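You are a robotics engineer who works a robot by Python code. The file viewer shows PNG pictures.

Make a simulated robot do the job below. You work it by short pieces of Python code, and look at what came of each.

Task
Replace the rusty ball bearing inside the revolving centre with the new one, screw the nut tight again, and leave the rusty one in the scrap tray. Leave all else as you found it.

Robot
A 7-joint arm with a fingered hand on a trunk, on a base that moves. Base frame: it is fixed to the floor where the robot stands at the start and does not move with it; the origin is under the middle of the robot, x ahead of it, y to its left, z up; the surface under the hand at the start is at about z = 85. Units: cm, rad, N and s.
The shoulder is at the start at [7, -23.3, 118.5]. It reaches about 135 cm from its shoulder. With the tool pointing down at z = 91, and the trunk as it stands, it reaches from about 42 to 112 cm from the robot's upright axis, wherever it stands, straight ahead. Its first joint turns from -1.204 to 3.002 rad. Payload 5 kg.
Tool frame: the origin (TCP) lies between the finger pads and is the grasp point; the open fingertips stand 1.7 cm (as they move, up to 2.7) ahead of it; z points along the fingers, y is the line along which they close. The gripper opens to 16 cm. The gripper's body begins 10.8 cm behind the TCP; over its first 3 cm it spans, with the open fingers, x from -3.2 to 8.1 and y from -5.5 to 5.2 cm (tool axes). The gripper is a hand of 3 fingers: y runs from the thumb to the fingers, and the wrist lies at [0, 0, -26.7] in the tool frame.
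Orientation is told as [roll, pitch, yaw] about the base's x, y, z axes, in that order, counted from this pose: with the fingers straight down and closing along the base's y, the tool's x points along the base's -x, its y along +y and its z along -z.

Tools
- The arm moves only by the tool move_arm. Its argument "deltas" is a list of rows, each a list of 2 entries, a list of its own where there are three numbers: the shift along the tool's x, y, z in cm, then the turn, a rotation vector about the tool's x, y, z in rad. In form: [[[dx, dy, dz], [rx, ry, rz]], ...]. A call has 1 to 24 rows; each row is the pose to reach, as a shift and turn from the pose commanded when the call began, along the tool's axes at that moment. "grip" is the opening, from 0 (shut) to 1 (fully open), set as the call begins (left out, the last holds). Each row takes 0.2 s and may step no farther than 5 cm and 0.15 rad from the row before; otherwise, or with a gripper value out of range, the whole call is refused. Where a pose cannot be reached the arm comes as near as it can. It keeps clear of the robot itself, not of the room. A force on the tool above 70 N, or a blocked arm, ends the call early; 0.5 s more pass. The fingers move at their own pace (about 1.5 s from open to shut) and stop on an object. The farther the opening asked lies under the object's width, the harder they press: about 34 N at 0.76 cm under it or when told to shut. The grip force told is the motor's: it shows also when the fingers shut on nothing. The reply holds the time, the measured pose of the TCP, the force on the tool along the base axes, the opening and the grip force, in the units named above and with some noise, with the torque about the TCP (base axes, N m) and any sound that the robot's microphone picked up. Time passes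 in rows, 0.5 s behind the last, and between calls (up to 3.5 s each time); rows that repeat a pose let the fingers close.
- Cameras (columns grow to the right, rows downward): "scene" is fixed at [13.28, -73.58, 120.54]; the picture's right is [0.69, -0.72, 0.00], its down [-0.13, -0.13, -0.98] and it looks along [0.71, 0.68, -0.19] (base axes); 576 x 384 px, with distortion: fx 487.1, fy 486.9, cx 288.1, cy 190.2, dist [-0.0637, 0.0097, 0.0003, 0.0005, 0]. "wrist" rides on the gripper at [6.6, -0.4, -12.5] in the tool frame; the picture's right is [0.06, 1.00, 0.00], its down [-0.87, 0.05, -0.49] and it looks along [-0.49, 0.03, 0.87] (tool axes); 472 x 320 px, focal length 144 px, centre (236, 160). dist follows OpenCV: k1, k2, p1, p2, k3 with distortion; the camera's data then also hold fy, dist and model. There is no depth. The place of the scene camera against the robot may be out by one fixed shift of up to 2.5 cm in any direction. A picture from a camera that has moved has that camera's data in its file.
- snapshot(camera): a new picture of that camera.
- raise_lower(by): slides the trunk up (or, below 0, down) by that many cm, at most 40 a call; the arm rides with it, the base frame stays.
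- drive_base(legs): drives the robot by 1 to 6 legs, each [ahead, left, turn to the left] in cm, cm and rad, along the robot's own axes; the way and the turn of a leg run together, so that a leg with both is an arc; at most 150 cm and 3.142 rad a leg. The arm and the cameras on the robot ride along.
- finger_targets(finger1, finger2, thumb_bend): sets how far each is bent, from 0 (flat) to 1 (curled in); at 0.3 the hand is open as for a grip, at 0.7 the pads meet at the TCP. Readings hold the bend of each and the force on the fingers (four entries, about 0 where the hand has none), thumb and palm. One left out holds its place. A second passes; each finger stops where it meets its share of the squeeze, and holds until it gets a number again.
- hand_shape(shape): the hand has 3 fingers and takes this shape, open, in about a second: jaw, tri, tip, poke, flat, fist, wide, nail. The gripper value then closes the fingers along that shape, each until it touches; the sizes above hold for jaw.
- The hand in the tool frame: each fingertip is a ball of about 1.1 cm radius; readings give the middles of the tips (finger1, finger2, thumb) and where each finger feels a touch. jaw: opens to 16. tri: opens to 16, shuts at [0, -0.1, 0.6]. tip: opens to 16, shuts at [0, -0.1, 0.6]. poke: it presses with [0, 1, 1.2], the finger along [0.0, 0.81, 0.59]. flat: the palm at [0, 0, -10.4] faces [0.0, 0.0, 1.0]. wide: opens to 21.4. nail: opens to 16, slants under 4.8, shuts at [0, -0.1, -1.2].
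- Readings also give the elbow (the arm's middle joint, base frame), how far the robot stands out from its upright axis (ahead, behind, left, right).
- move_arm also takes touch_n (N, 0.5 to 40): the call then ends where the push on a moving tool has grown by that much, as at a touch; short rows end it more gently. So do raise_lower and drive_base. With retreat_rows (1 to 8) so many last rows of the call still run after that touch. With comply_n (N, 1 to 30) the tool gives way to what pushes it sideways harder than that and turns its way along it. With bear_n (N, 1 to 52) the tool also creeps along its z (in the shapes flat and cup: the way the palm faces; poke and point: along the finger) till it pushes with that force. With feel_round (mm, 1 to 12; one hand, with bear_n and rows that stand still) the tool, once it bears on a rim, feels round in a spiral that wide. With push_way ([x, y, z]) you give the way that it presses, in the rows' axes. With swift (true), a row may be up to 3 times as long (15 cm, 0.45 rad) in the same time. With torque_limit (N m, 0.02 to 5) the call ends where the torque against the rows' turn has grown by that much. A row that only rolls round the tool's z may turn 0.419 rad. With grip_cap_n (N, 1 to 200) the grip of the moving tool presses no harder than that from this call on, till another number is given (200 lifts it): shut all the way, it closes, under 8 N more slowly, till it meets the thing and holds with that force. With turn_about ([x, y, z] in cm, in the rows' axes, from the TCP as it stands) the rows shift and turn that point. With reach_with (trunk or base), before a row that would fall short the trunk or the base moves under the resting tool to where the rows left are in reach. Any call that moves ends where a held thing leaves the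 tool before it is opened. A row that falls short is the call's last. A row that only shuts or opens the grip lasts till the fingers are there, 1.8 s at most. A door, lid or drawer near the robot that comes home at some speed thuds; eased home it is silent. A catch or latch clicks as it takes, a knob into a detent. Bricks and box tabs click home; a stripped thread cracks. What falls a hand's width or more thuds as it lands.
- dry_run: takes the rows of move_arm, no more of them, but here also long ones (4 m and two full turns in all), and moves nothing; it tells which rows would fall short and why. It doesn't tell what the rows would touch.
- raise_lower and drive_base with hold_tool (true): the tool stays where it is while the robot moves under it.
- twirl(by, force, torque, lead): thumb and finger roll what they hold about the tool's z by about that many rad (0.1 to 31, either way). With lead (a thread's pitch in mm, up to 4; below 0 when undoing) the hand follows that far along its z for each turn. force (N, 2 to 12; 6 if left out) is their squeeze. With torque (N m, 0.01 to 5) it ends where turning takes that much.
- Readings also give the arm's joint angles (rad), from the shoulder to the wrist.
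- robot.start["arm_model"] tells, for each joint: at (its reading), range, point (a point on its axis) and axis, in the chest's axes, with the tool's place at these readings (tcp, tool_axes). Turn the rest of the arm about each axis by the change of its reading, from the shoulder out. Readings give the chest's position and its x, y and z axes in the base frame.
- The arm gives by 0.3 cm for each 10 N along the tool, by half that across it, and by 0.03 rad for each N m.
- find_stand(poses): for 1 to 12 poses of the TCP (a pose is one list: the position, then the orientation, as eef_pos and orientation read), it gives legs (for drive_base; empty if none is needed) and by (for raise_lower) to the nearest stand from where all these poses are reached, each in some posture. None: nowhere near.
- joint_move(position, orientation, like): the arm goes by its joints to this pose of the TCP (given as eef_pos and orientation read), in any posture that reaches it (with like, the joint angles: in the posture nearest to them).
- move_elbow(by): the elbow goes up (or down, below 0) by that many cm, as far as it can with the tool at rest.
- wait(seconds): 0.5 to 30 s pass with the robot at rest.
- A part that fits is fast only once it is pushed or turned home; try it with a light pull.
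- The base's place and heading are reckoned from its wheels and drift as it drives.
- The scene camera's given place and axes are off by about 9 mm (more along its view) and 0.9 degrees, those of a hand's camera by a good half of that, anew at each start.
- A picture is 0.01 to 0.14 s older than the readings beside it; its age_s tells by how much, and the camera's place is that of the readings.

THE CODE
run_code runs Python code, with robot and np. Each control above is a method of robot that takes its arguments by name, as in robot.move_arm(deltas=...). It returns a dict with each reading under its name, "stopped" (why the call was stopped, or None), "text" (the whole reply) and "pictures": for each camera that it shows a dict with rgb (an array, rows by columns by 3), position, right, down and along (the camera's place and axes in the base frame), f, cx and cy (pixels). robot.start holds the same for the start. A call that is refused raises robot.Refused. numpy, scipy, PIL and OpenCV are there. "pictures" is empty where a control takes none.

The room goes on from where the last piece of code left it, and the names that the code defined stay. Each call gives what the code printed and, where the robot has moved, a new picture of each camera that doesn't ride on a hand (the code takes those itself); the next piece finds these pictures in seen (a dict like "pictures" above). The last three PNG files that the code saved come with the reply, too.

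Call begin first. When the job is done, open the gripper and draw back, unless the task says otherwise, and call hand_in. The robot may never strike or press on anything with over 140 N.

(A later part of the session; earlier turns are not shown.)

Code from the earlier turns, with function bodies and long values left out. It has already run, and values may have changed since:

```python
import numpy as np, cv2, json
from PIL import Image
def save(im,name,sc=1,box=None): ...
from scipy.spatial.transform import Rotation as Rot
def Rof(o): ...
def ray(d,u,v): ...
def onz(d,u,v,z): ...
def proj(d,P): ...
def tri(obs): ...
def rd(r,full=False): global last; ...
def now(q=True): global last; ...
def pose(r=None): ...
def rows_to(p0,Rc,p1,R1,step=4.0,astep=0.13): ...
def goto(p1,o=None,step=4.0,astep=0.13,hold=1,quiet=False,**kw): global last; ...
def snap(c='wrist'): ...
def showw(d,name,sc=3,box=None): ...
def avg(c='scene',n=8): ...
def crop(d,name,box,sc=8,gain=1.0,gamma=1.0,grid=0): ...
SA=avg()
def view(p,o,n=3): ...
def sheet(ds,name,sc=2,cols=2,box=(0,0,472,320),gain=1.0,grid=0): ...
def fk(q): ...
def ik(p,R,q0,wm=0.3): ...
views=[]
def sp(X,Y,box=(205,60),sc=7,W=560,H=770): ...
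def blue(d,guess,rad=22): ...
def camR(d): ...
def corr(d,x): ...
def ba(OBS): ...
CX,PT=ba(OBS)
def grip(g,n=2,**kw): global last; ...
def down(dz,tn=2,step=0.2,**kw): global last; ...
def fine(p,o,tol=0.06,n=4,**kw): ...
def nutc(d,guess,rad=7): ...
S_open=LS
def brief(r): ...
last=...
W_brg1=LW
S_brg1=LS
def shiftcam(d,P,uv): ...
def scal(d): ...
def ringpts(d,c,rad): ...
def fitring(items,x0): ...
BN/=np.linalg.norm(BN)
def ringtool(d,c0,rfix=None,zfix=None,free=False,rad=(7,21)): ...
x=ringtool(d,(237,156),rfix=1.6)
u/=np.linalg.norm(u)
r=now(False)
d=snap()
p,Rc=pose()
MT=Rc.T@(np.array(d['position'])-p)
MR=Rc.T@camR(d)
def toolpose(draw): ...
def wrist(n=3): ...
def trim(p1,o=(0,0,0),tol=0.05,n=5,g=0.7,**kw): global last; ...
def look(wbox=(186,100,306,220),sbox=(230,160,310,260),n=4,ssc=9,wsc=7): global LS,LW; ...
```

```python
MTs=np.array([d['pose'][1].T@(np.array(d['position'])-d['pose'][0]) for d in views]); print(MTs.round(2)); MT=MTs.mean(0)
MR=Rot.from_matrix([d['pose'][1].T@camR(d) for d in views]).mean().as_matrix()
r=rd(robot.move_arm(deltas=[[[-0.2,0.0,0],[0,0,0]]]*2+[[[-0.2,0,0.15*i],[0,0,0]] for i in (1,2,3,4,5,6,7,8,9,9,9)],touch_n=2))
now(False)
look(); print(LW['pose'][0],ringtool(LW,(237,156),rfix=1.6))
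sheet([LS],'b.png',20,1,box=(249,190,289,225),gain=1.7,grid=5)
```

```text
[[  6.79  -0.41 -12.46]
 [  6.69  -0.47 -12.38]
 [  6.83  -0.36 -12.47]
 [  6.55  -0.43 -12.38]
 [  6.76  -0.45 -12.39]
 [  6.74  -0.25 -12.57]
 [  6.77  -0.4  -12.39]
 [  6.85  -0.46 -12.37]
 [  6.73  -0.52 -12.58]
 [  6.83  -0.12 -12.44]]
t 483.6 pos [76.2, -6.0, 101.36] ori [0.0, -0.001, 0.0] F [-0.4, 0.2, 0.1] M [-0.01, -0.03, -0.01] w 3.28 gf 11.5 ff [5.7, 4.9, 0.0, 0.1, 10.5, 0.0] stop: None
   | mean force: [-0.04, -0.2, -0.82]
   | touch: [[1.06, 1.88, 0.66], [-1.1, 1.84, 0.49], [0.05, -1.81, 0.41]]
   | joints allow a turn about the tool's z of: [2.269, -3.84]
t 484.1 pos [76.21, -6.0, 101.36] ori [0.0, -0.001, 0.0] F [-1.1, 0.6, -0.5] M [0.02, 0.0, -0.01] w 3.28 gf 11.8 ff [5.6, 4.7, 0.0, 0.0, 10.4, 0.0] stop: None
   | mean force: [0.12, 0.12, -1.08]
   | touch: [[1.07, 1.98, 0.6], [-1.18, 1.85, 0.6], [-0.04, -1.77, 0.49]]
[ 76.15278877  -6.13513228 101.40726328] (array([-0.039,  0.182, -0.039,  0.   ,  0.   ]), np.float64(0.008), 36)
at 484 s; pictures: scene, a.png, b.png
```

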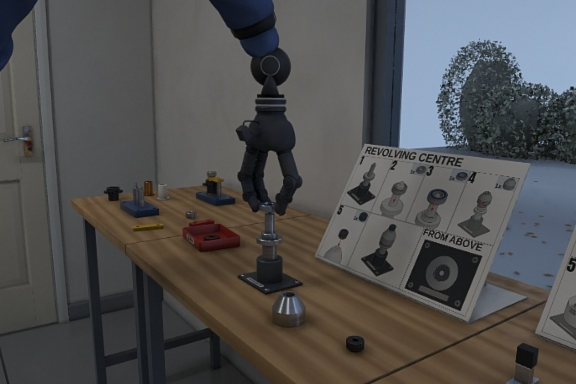

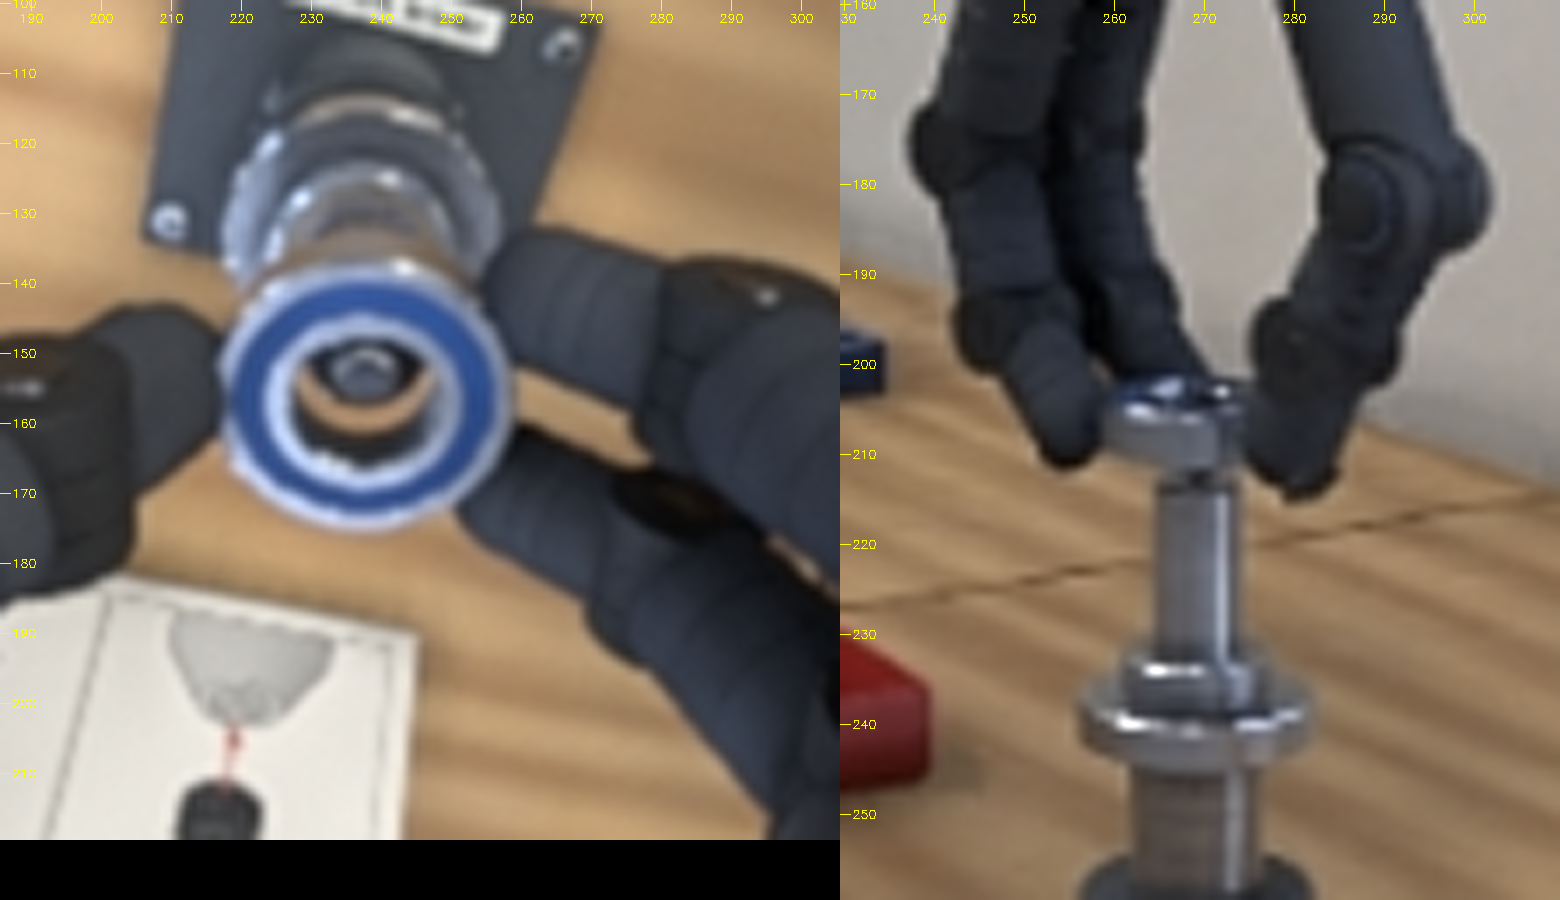

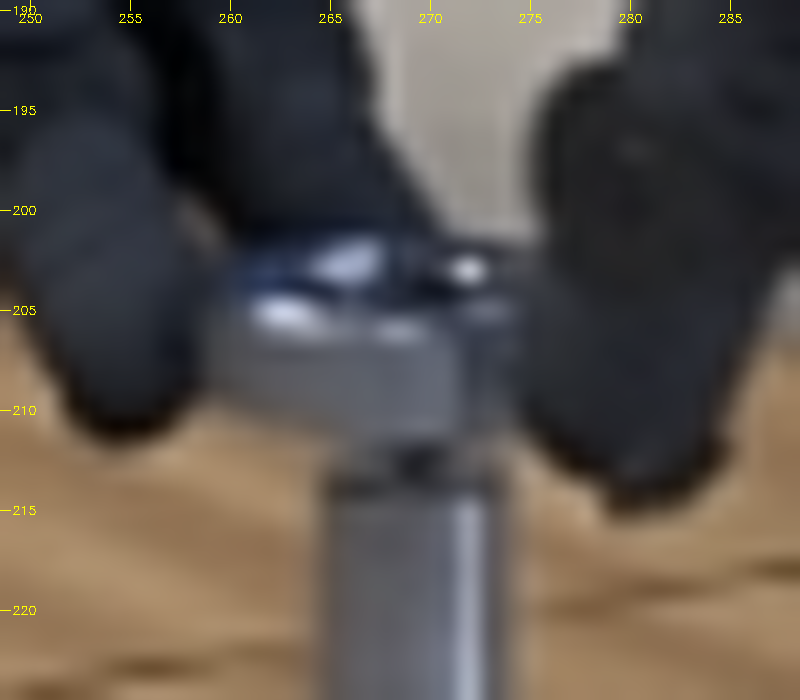

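```python
r=rd(down(1.8,2.5,0.08))
r=now(False)
look(); print(ringtool(LW,(237,156),rfix=1.6))
```

```text
t 487.3 pos [76.14, -5.96, 100.55] ori [0.0, -0.002, -0.002] F [1.2, 0.6, -0.5] M [0.03, 0.01, 0.0] w 3.28 gf 11.8 ff [6.4, 5.0, 0.1, 0.0, 11.0, 0.1] stop: stopped in row 13: the force on the tool changed by as much as was asked; the commanded pose now lies on the row's line, as far along as the tool got
   | touch: [[1.18, 1.89, 0.6], [-1.09, 1.88, 0.61], [0.05, -1.88, 0.37]]
   | joints allow a turn about the tool's z of: [2.269, -3.84]
   | stopped in row 13: the force on the tool changed by as much as was asked; the commanded pose now lies on the row's line, as far along as the tool got
t 487.8 pos [76.13, -5.95, 100.56] ori [0.0, -0.002, -0.002] F [1.6, -0.4, -0.3] M [0.01, -0.01, 0.0] w 3.28 gf 11.7 ff [6.5, 5.0, 0.0, 0.0, 11.0, 0.1] stop: None
   | mean force: [1.14, 0.22, 0.1]
   | touch: [[1.0, 1.92, 0.63], [-1.17, 1.82, 0.57], [-0.01, -1.87, 0.43]]
(array([-0.057,  0.15 , -0.056,  0.   ,  0.   ]), np.float64(0.01), 36)
at 488 s; pictures: scene, a.png
```

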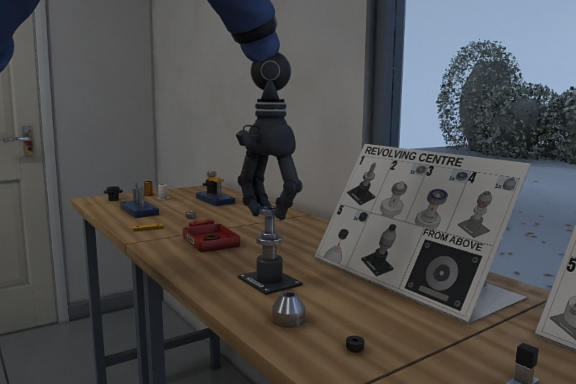

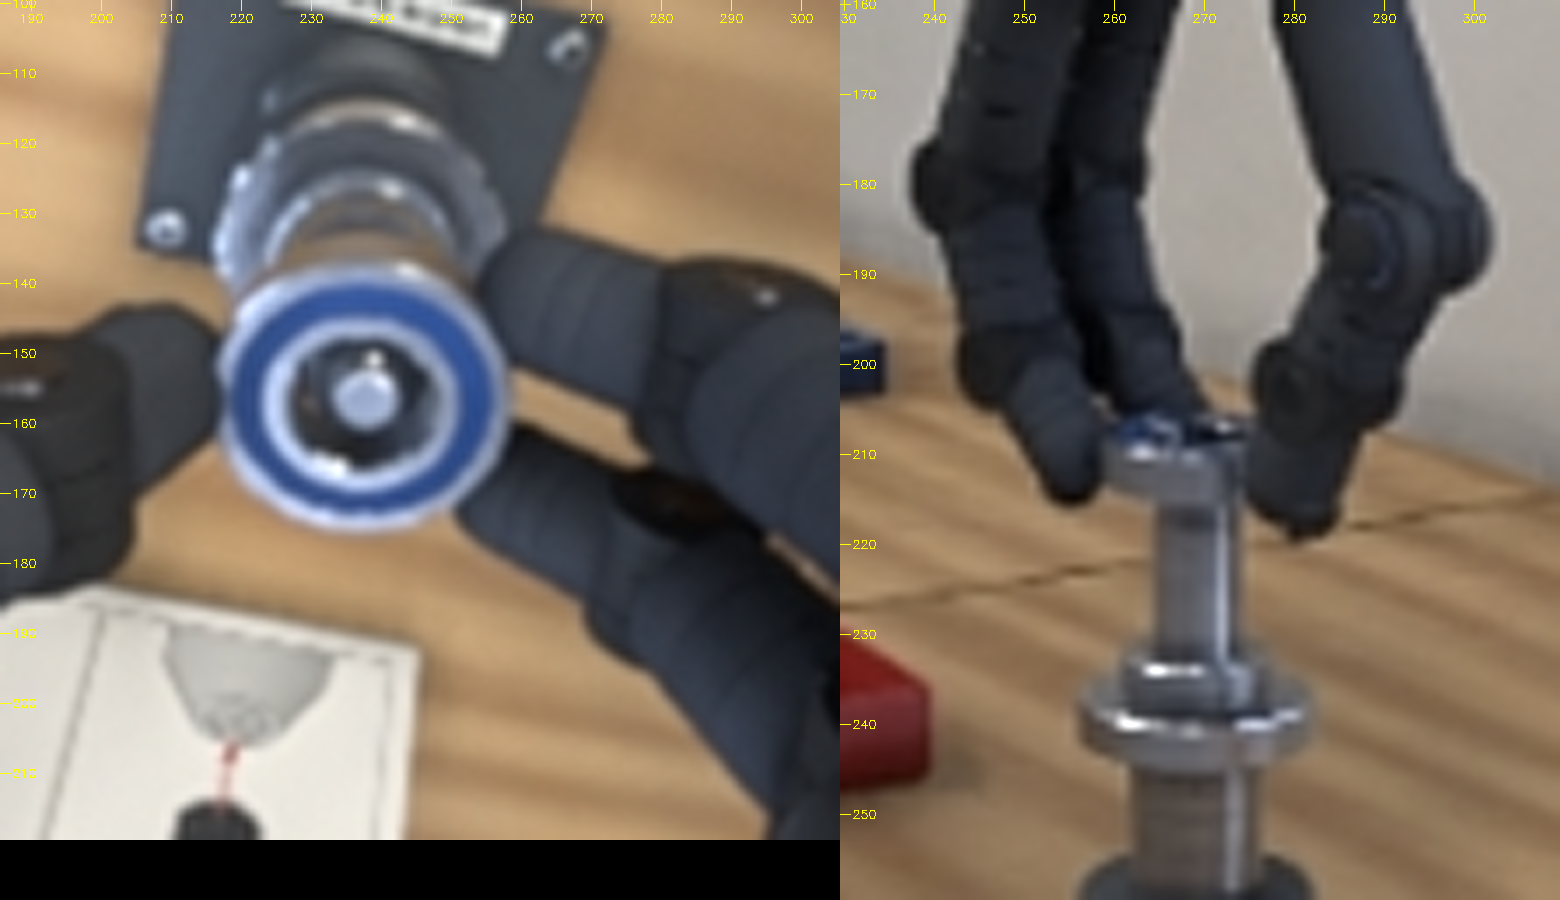

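```python
def ease(zmin,fz0,fstop=4,step=0.3,n=20,tn=5,kl=0.02):
    global last
    F=np.array(last.get('mean force',last['wrist_force']))
    for k in range(n):
        p,Rc=pose()
        lat=np.clip(kl*np.array([F[0],F[1],0])*(np.hypot(F[0],F[1])>0.6),-0.08,0.08)
        rows=[[(Rc.T@(lat+[0,0,-step*i/3])).tolist(),[0,0,0]] for i in (1,2,3,3,3,3)]
        r=robot.move_arm(deltas=rows,touch_n=tn); last=r
        if 'mean force' not in r: st=r['stopped']; r=now(); r['stopped']=st and 'touch'
        F=np.array(r['mean force']); brief(r)
        if F[2]-fz0>fstop or r['eef_pos'][2]<zmin or r['width']<1: break
    return r
r=ease(96.9,-0.8,fstop=3.5,n=14)
look(); print(ringtool(LW,(237,156),rfix=1.6))
```

```text
[76.18, -5.88, 100.37] [0.002, -0.002, 0.0] [1.95, 1.58, 4.41] [0.05, -0.05, 0.02] [6.7, 6.5] 11.1 3.32 None 
(array([ 0.013,  0.143, -0.206,  0.   ,  0.   ]), np.float64(0.013), 36)
at 489 s; pictures: scene, a.png
```

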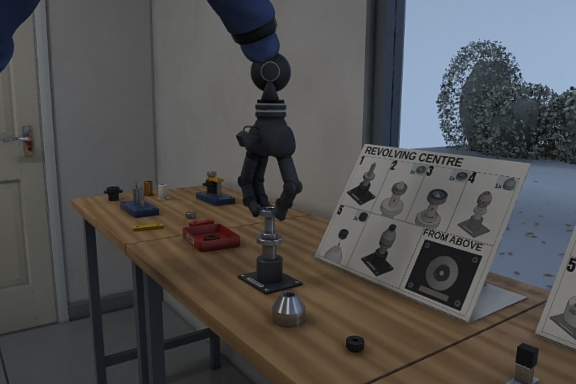

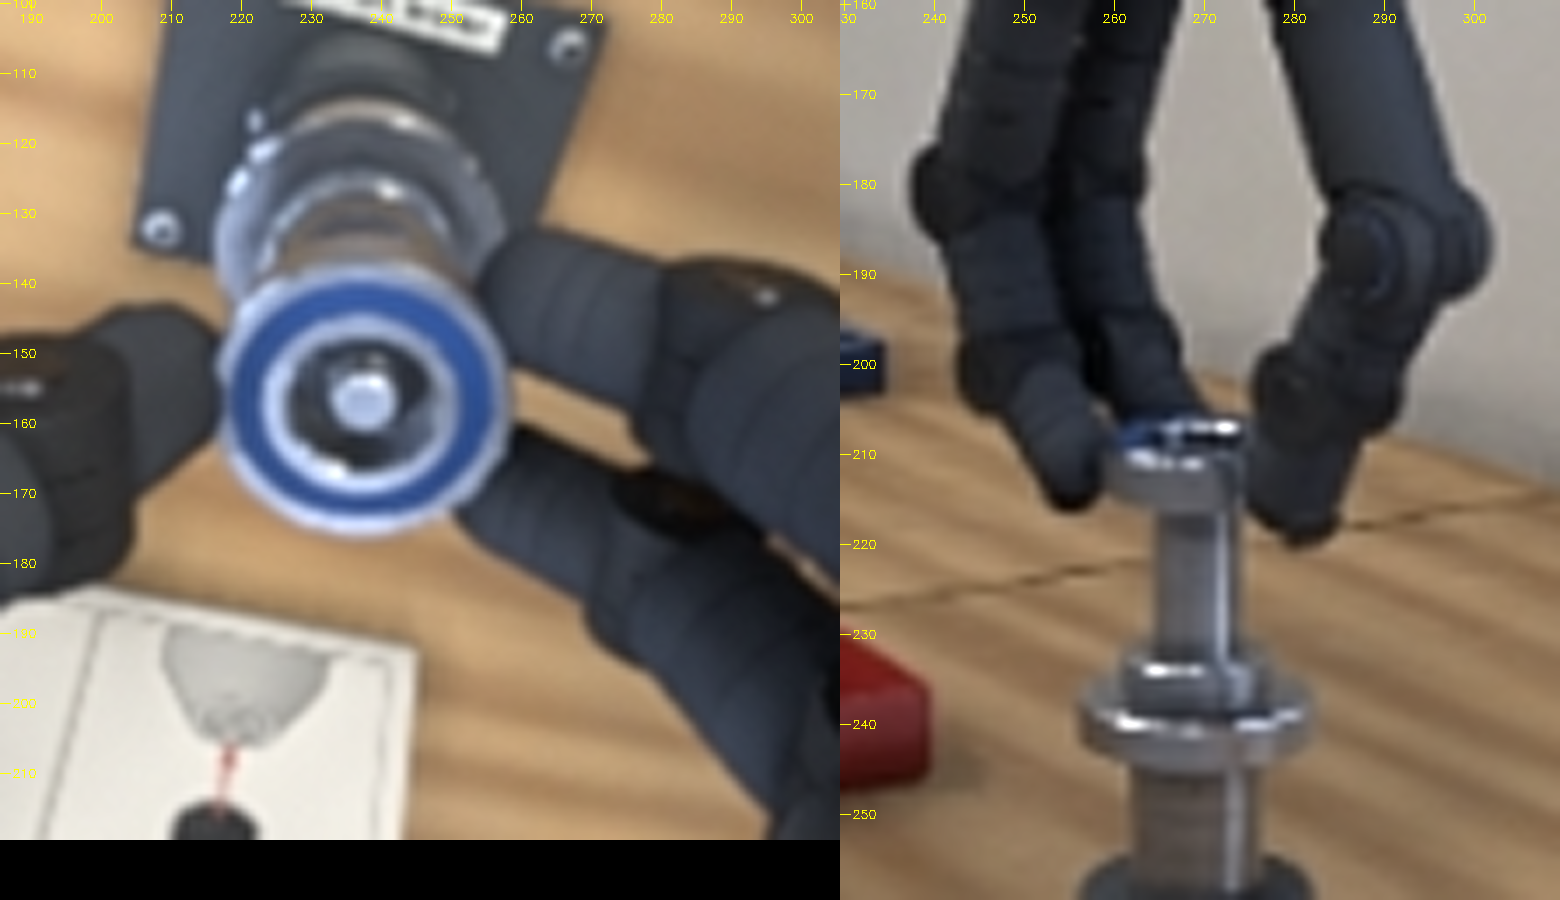

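```python
def nudge(v,n=4,**kw):
    global last
    p,Rc=pose(); r=robot.move_arm(deltas=[[(Rc.T@np.array(v,float)).tolist(),[0,0,0]]]*n,**kw); last=r; brief(r); return r
nudge([0.09,0.07,0.08])
nudge([0,0,0])
r=ease(96.9,-0.8,fstop=3.5,n=14,step=0.2)
look(); print(ringtool(LW,(237,156),rfix=1.6))
```

```text
[76.16, -5.97, 100.36] [0.002, 0.001, -0.001] [0.85, 2.14, 0.16] [0.01, 0.0, 0.01] [6.9, 5.5] 10.3 3.33 None 
[76.16, -5.97, 100.36] [0.0, 0.001, -0.001] [1.04, 1.56, -0.7] [0.0, 0.01, -0.02] [6.9, 5.5] 10.3 3.28 None 
[76.19, -5.98, 100.17] [0.0, 0.001, -0.001] [0.32, 1.24, 0.05] [0.0, 0.02, 0.0] [7.0, 5.1] 10.4 3.28 None 
[76.21, -5.91, 99.84] [0.0, -0.001, -0.003] [0.67, -0.71, -0.41] [-0.02, -0.06, 0.03] [5.3, 5.6] 11.0 3.19 None 
[76.24, -5.96, 99.8] [0.0, 0.001, -0.003] [0.65, 0.02, -0.83] [0.05, 0.02, 0.02] [5.6, 5.4] 10.5 3.18 None 
[76.31, -6.05, 99.5] [0.0, 0.001, -0.001] [-0.97, 0.75, -0.24] [-0.01, 0.02, -0.01] [6.3, 5.7] 10.1 3.17 None 
[76.23, -6.04, 99.4] [0.0, 0.001, -0.003] [0.85, -0.82, -0.14] [-0.03, 0.0, -0.04] [5.4, 5.7] 11.0 3.17 None 
[76.22, -5.97, 99.22] [0.0, 0.001, -0.001] [-0.62, 1.15, -0.51] [-0.05, -0.03, 0.02] [6.3, 5.8] 10.1 3.17 None 
[76.23, -5.94, 99.01] [0.0, 0.001, -0.003] [0.03, 0.03, -0.56] [-0.02, -0.01, 0.01] [5.8, 5.9] 10.8 3.17 None 
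[76.18, -5.96, 98.72] [0.0, 0.001, -0.003] [0.94, -0.34, -0.52] [0.02, -0.03, -0.03] [5.6, 6.1] 11.3 3.17 None 
[76.21, -5.91, 98.64] [0.0, 0.001, -0.003] [0.68, -0.09, -0.57] [-0.01, 0.0, 0.01] [5.6, 6.2] 11.1 3.17 None 
[76.2, -5.91, 98.37] [0.0, 0.001, -0.001] [-0.41, -0.24, -0.72] [-0.01, 0.01, -0.01] [5.6, 6.0] 11.2 3.17 None 
[76.3, -5.95, 98.09] [0.0, 0.001, -0.001] [-1.33, 1.13, -0.13] [-0.01, -0.01, -0.04] [6.6, 6.2] 10.4 3.17 None 
[76.26, -5.95, 98.09] [0.0, 0.001, -0.003] [0.99, -0.52, -0.65] [0.0, -0.01, -0.02] [5.5, 6.1] 11.4 3.17 None 
[76.25, -6.03, 97.87] [0.0, 0.001, -0.001] [-1.18, 0.59, 0.07] [-0.01, 0.01, 0.01] [6.7, 6.2] 10.6 3.16 None 
[76.2, -5.91, 97.44] [0.0, 0.001, -0.003] [0.06, 0.2, -0.81] [0.01, -0.01, -0.01] [5.4, 6.9] 11.3 3.21 None 
(array([ 0.004,  0.143, -0.078,  0.   ,  0.   ]), np.float64(0.019), 28)
at 511 s; pictures: scene, a.png
```

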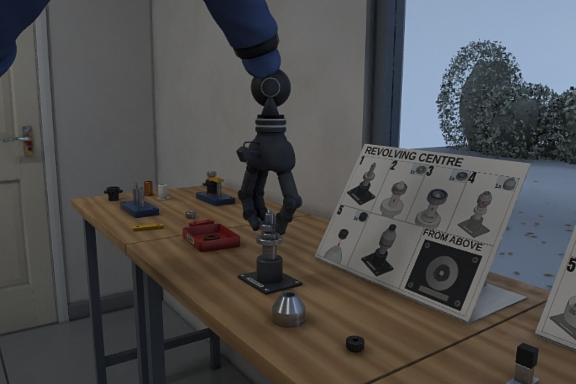

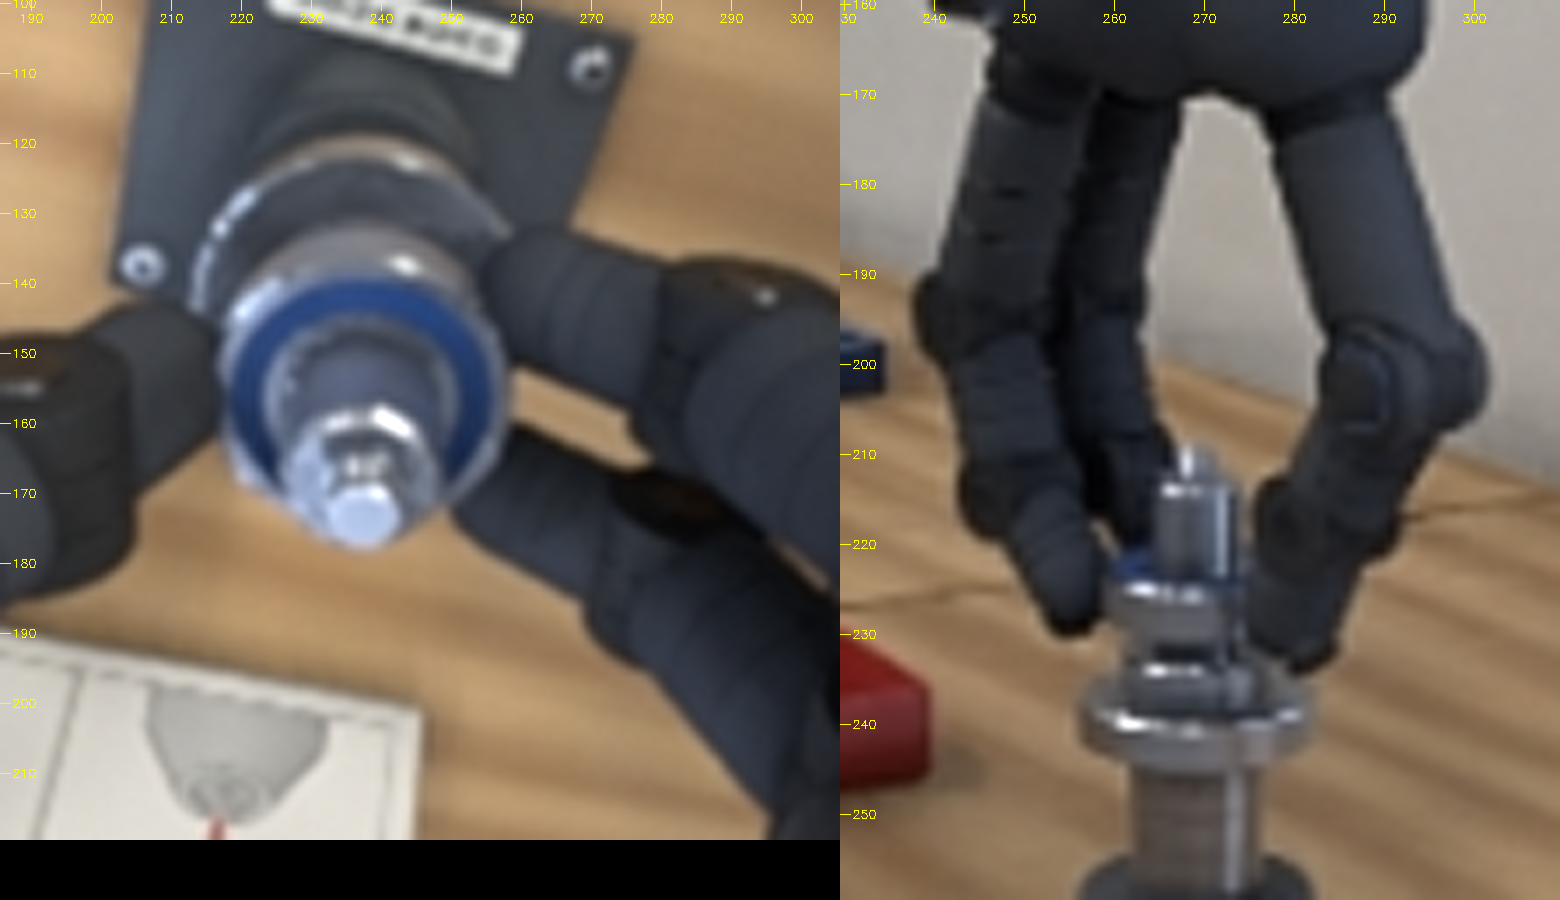

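```python
r=ease(96.3,-0.8,fstop=5,n=8,step=0.2,tn=8)
look()
if r['mean force'][2]>3:
    nudge([0,0,0.1])
    r=rd(grip(0.34,3)); now()
    goto([76.15,-5.9,103.5],[0,0,0],step=1,hold=2); now()
    look(wbox=(186,90,306,210))
    sheet([S_open,LS],'b.png',16,2,box=(249,205,289,250),gain=1.7,grid=5)
```

```text
[76.32, -5.98, 97.35] [0.0, 0.001, -0.001] [0.28, -0.21, -0.58] [0.0, 0.0, -0.01] [5.2, 7.1] 11.3 3.21 None 
[76.2, -6.03, 97.22] [0.0, 0.001, -0.001] [-1.1, 0.45, -0.38] [0.02, 0.02, -0.01] [6.0, 6.3] 10.8 3.2 None 
[76.16, -5.94, 97.04] [0.0, 0.001, -0.001] [0.6, -1.08, -0.25] [-0.01, 0.02, 0.0] [5.3, 6.1] 10.9 3.18 None 
[76.33, -5.94, 96.66] [0.0, 0.001, -0.001] [0.6, -0.48, 1.19] [-0.04, -0.01, 0.0] [5.3, 6.1] 11.0 3.18 None 
[76.35, -5.95, 96.63] [0.0, 0.001, -0.001] [-0.34, 0.81, 3.88] [0.0, 0.02, 0.04] [6.4, 6.4] 10.7 3.18 None 
[76.25, -5.96, 96.61] [0.0, -0.001, -0.001] [-0.25, -0.95, 9.39] [-0.03, 0.01, 0.04] [6.6, 6.4] 12.6 3.21 None 
[76.26, -5.97, 96.62] [0.0, 0.001, -0.001] [-1.75, 0.41, 7.61] [-0.01, 0.04, 0.01] [7.0, 6.5] 11.9 3.21 None 
t 522.5 pos [76.28, -5.98, 96.77] ori [0.0, 0.001, -0.001] F [-0.7, 1.3, 0.1] M [0.0, -0.03, -0.01] w 5.41 gf 0.1 ff [0.0, 0.0, 0.0, 0.0, 0.0, 0.0] stop: None
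   | mean force: [0.05, -0.15, -0.03]
   | joints allow a turn about the tool's z of: [2.269, -3.84]
t 525.1 pos [76.03, -5.76, 103.12] ori [0.0, 0.001, -0.001] F [0.1, -0.2, -0.4] M [-0.04, 0.01, 0.03] w 5.41 gf 0.0 ff [0.0, 0.0, 0.0, 0.0, 0.1, 0.0] stop: None
   | mean force: [-0.17, -0.1, 0.13]
   | joints allow a turn about the tool's z of: [2.269, -3.84]
at 526 s; pictures: scene, a.png, b.png
```

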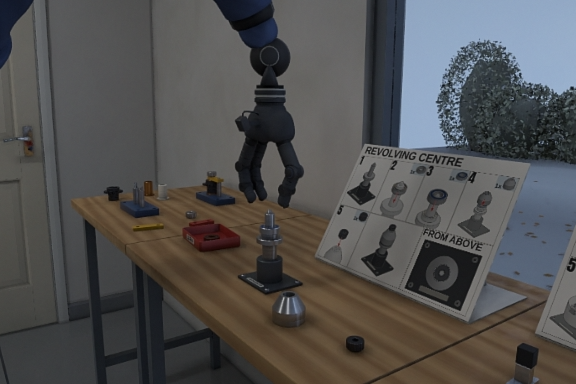

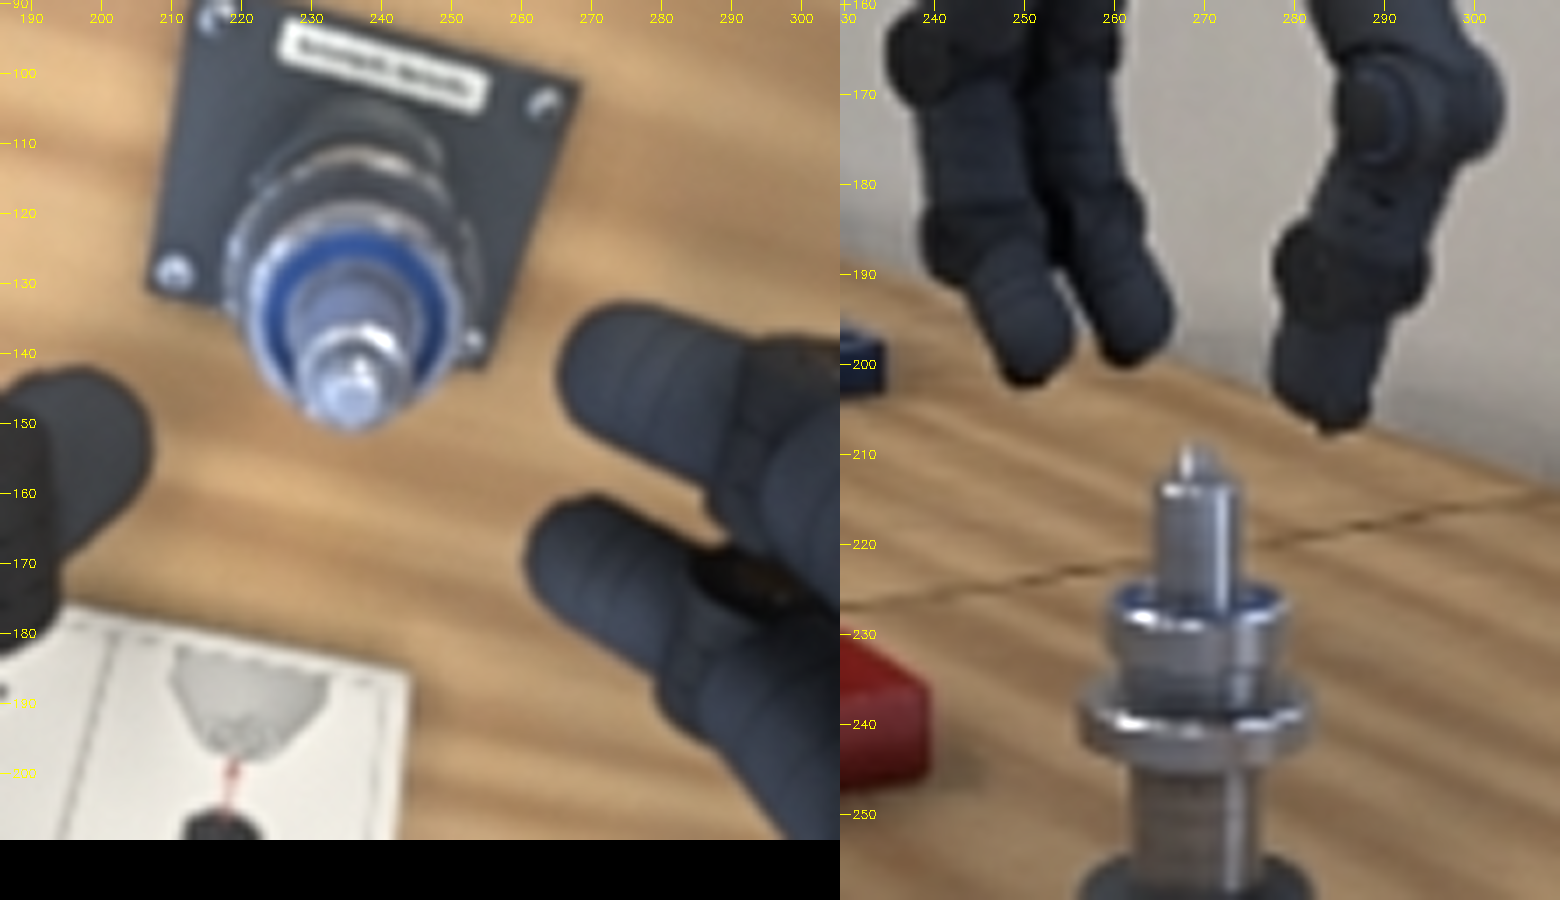

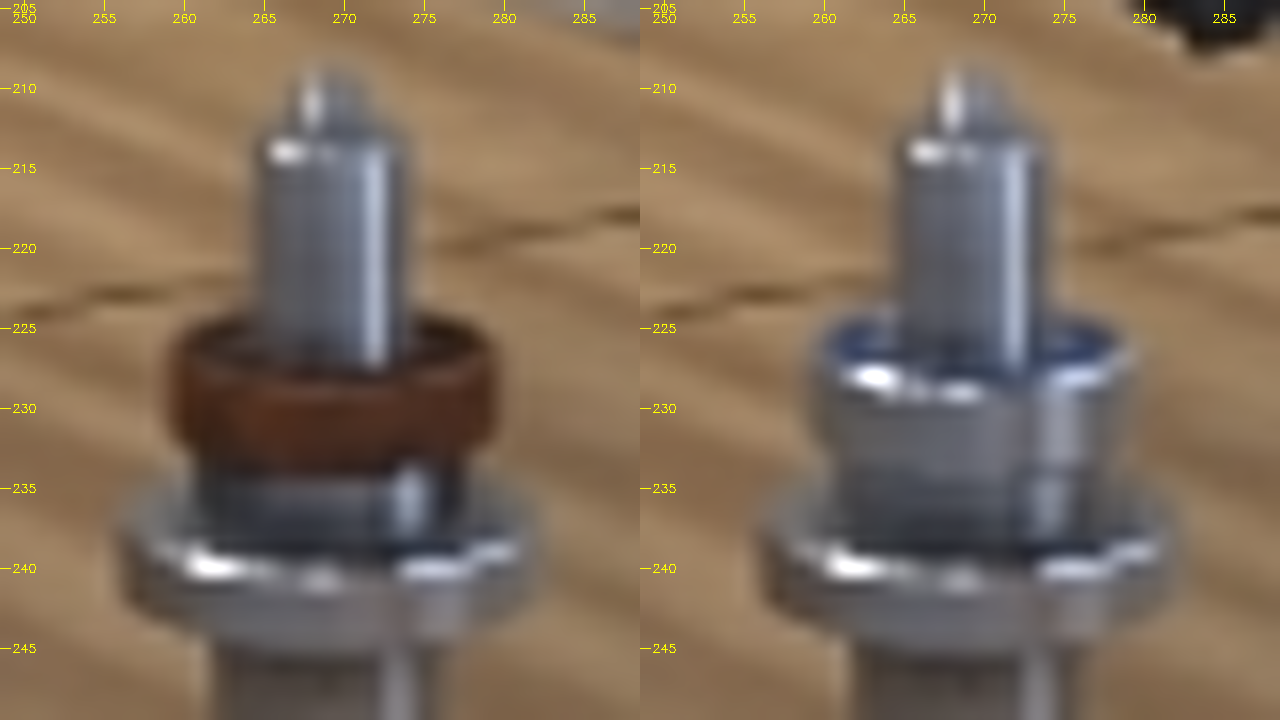

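```python
goto([76,-6,106],[0,0,0],quiet=True)
goto([66,-21.1,105],[0,0,0],quiet=True); grip(0.45,1); now()
goto([66.05,-21.15,93],[0,0,0],step=3,hold=2,quiet=True)
trim([66.05,-21.15,92],n=3)
goto([66.05,-21.15,87.2],[0,0,0],step=0.5,hold=2,touch_n=3); now(False)
look(wbox=(176,100,306,220),wsc=6,sbox=(250,250,350,350),ssc=8)
```

```text
t 536.4 pos [65.99, -21.18, 92.09] ori [-0.001, -0.003, -0.001] F [0.0, -0.6, -0.6] M [0.01, 0.01, 0.01] w 7.17 gf 0.0 ff [0.0, 0.0, 0.1, 0.0, 0.0, 0.1] stop: None
   | mean force: [0.3, -0.09, -0.18]
t 539.0 pos [65.9, -21.06, 87.25] ori [0.005, 0.005, 0.0] F [0.4, -0.7, 0.1] M [-0.02, 0.0, 0.02] w 7.17 gf 0.0 ff [0.0, 0.1, 0.0, 0.0, 0.0, 0.1] stop: None
   | mean force: [-0.18, 0.01, -0.39]
   | joints allow a turn about the tool's z of: [2.618, -3.491]
t 539.5 pos [65.91, -21.07, 87.25] ori [0.005, 0.005, 0.0] F [-0.2, -0.5, -0.5] M [-0.01, -0.01, 0.01] w 7.17 gf 0.0 ff [0.0, 0.0, 0.0, 0.1, 0.0, 0.0] stop: None
   | mean force: [-0.38, 0.15, -0.06]
at 540 s; pictures: scene, a.png
```

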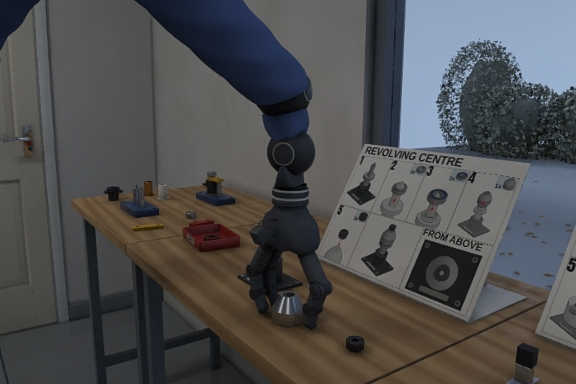

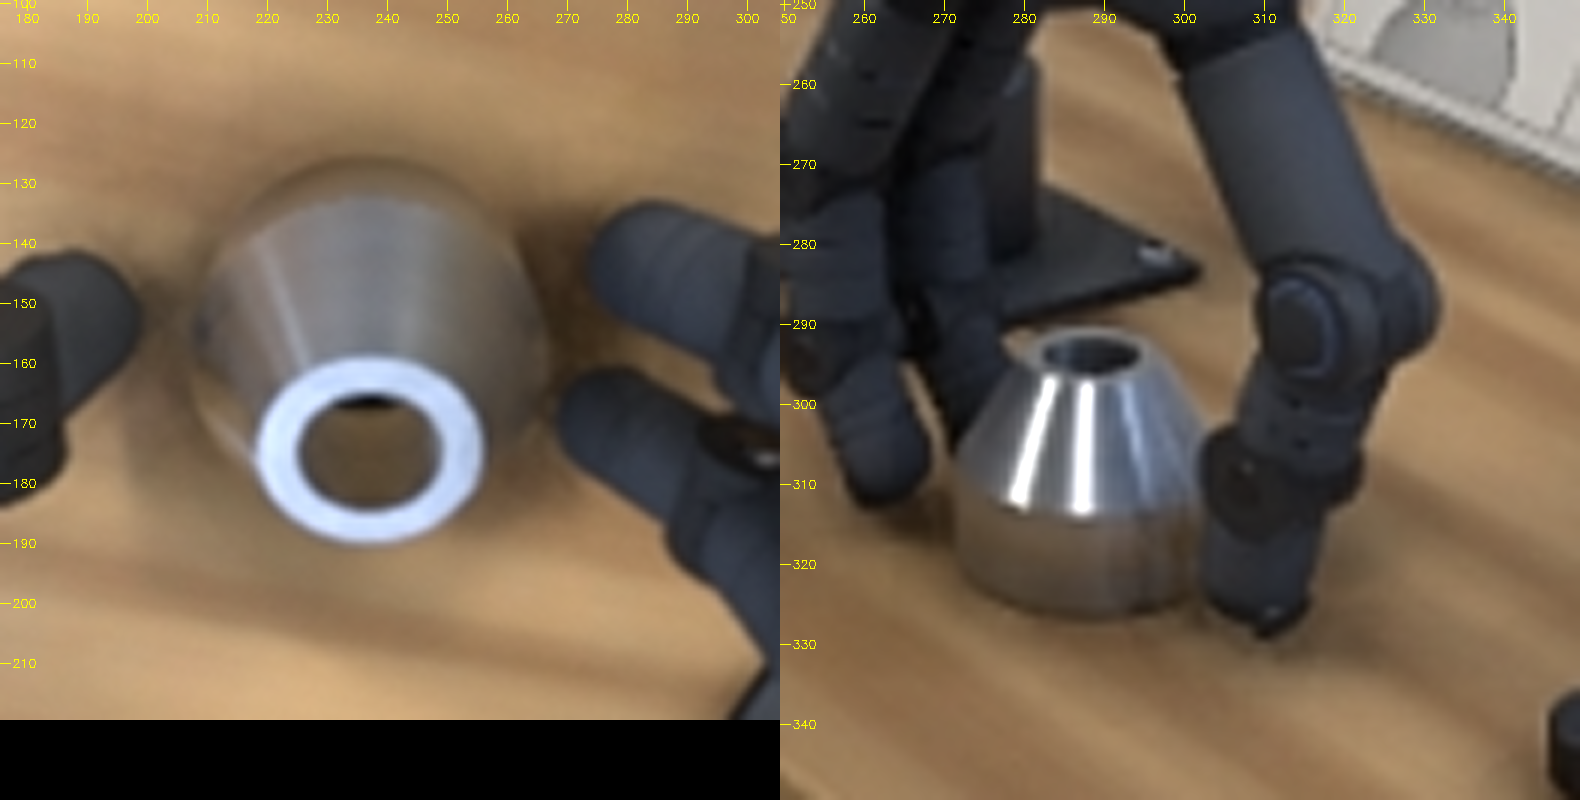

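```python
nudge([0.03,-0.04,-0.1],3)
r=rd(grip(0,3,grip_cap_n=18)); r=rd(robot.wait(seconds=1))
r=rd(robot.move_arm(deltas=[[[0,0,-0.25*i],[0,0,0]] for i in (1,2,3,4,5,6,6,6)]))
if r['mean force'][2]<-3.5:
    goto([66,-21,105],[0,0,0],step=2.5,quiet=True)
    goto([76.15,-6,105],[0,0,0],step=2.5,hold=2,quiet=True)
    goto([76.15,-6,103.5],[0,0,0],step=0.5,hold=2,quiet=True,touch_n=4)
    trim([76.15,-5.98,103.4],n=4)
look(wbox=(176,100,306,220),wsc=6)
```

```text
[65.99, -21.1, 87.07] [0.005, 0.005, 0.0] [0.5, -0.11, -0.18] [0.03, 0.0, 0.0] [0.1, 0.1] 0.1 7.17 None 
t 541.9 pos [66.02, -21.05, 87.03] ori [0.005, 0.005, 0.001] F [0.1, -0.3, 0.5] M [0.03, -0.02, 0.07] w 4.77 gf 17.6 ff [7.8, 8.7, 0.0, 0.0, 17.0, 0.0] stop: None
   | mean force: [-0.09, 0.15, 0.45]
   | touch: [[1.18, 2.72, 0.52], [-1.23, 2.81, 0.7], [0.12, -2.56, 0.37]]
   | joints allow a turn about the tool's z of: [2.618, -3.491]
t 542.9 pos [66.02, -21.04, 87.04] ori [0.007, 0.007, 0.002] F [-0.6, -1.1, 0.0] M [0.03, 0.02, 0.06] w 4.74 gf 18.6 ff [8.0, 8.6, 0.0, 0.0, 17.3, 0.0] stop: None
   | mean force: [-0.31, -0.63, -0.22]
   | touch: [[1.11, 2.52, 0.58], [-1.24, 2.76, 0.63], [0.1, -2.56, 0.36]]
t 544.6 pos [66.1, -21.12, 88.5] ori [0.006, 0.003, -0.003] F [-0.5, 0.1, -4.6] M [0.0, 0.0, 0.0] w 4.68 gf 17.8 ff [7.6, 8.6, 0.0, 0.1, 16.4, 0.0] stop: None
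   | mean force: [0.21, 0.1, -4.34]
   | touch: [[1.21, 2.68, 0.57], [-1.21, 2.75, 0.65], [0.07, -2.66, 0.49]]
   | joints allow a turn about the tool's z of: [2.618, -3.491]
t 557.1 pos [76.2, -6.06, 103.5] ori [0.005, -0.002, 0.002] F [0.6, -0.5, -5.6] M [-0.03, 0.04, -0.03] w 4.64 gf 18.2 ff [7.9, 8.9, 0.2, 0.0, 16.0, 0.0] stop: None
   | mean force: [-0.02, -0.05, -4.26]
   | touch: [[1.12, 2.58, 0.55], [-1.26, 2.67, 0.57], [0.08, -2.55, 0.53]]
at 557 s; pictures: scene, a.png
```

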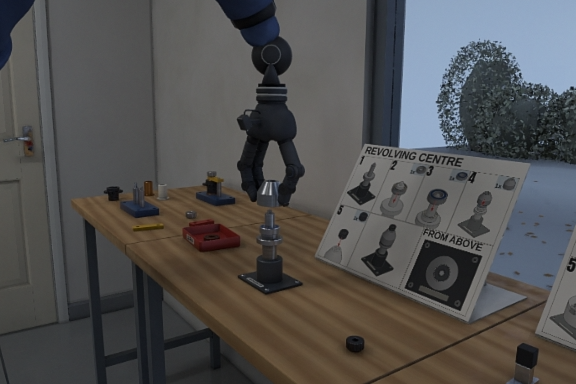

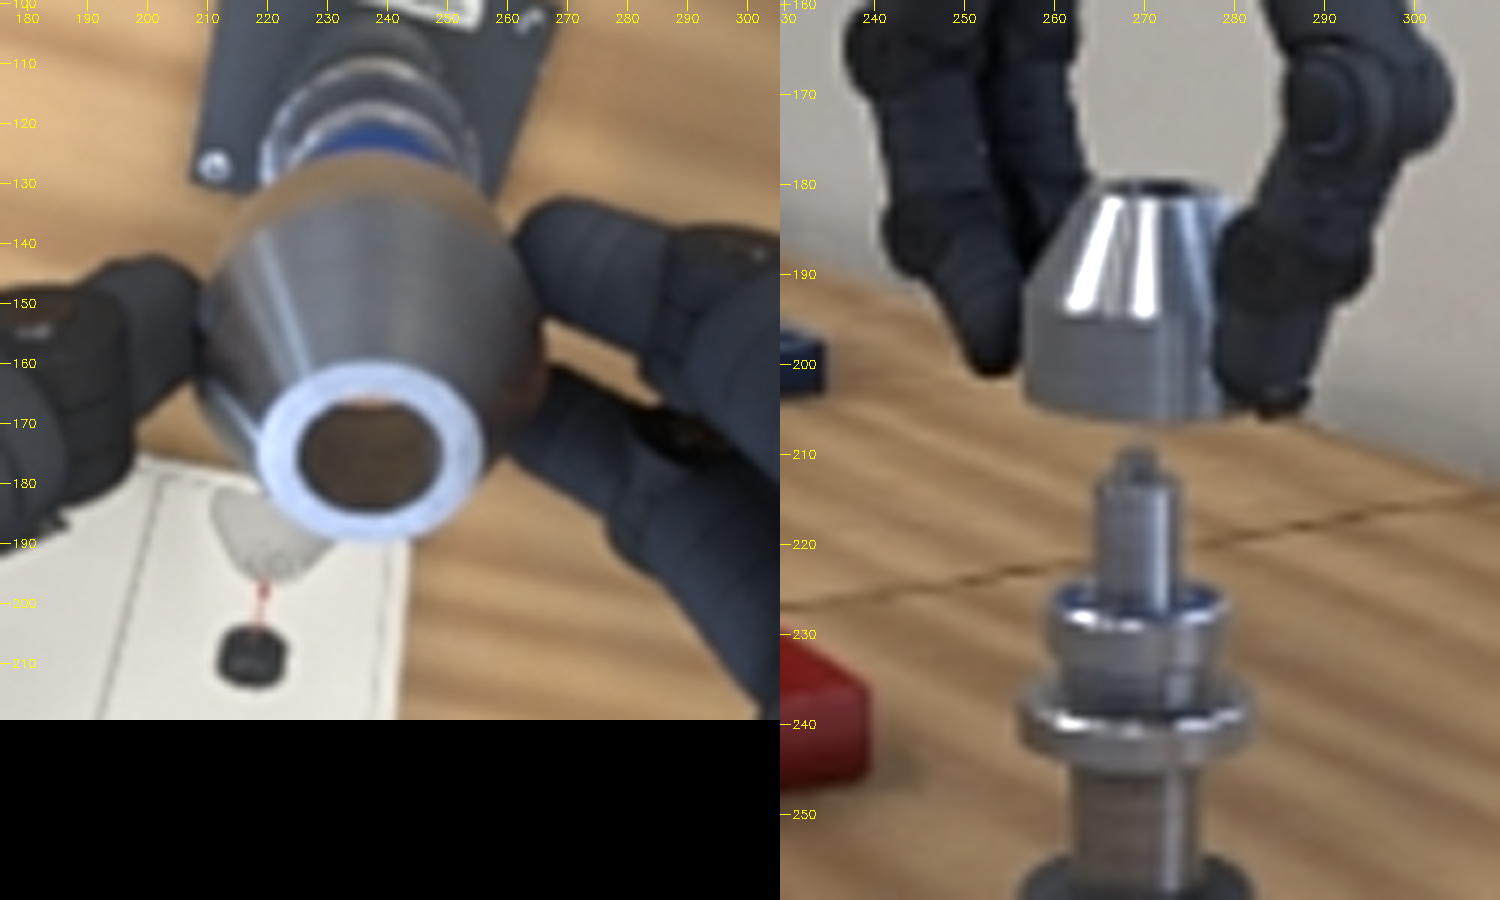

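```python
nudge([-0.14,0.15,0],3)
r=rd(robot.move_arm(deltas=[[[0,0,0.2*i],[0,0,0]] for i in list(range(1,17))+[16,16]],touch_n=3))
now(False)
look(wbox=(176,100,306,220),wsc=6)
sheet([SA,LS],'b.png',16,2,box=(249,190,289,250),gain=1.7,grid=5)
```

```text
[76.13, -5.94, 103.53] [0.005, -0.002, 0.002] [0.13, 0.18, -4.26] [0.02, 0.02, 0.03] [8.0, 8.8] 16.0 4.64 None 
t 561.6 pos [76.12, -5.98, 100.19] ori [0.005, -0.002, 0.002] F [0.9, 0.7, -4.6] M [0.0, 0.01, -0.02] w 4.64 gf 17.6 ff [8.1, 9.0, 0.1, 0.0, 16.0, 0.0] stop: None
   | mean force: [0.16, 0.22, -4.89]
   | touch: [[1.14, 2.57, 0.54], [-1.23, 2.68, 0.63], [0.14, -2.67, 0.51]]
   | joints allow a turn about the tool's z of: [2.269, -3.84]
t 562.1 pos [76.13, -5.98, 100.19] ori [0.005, -0.002, 0.002] F [0.2, 0.2, -4.2] M [0.0, 0.0, -0.02] w 4.64 gf 18.0 ff [8.0, 9.0, 0.0, 0.1, 16.0, 0.0] stop: None
   | mean force: [-0.1, -0.13, -4.55]
   | touch: [[1.02, 2.54, 0.61], [-1.16, 2.73, 0.59], [0.1, -2.57, 0.55]]
at 562 s; pictures: scene, a.png, b.png
```

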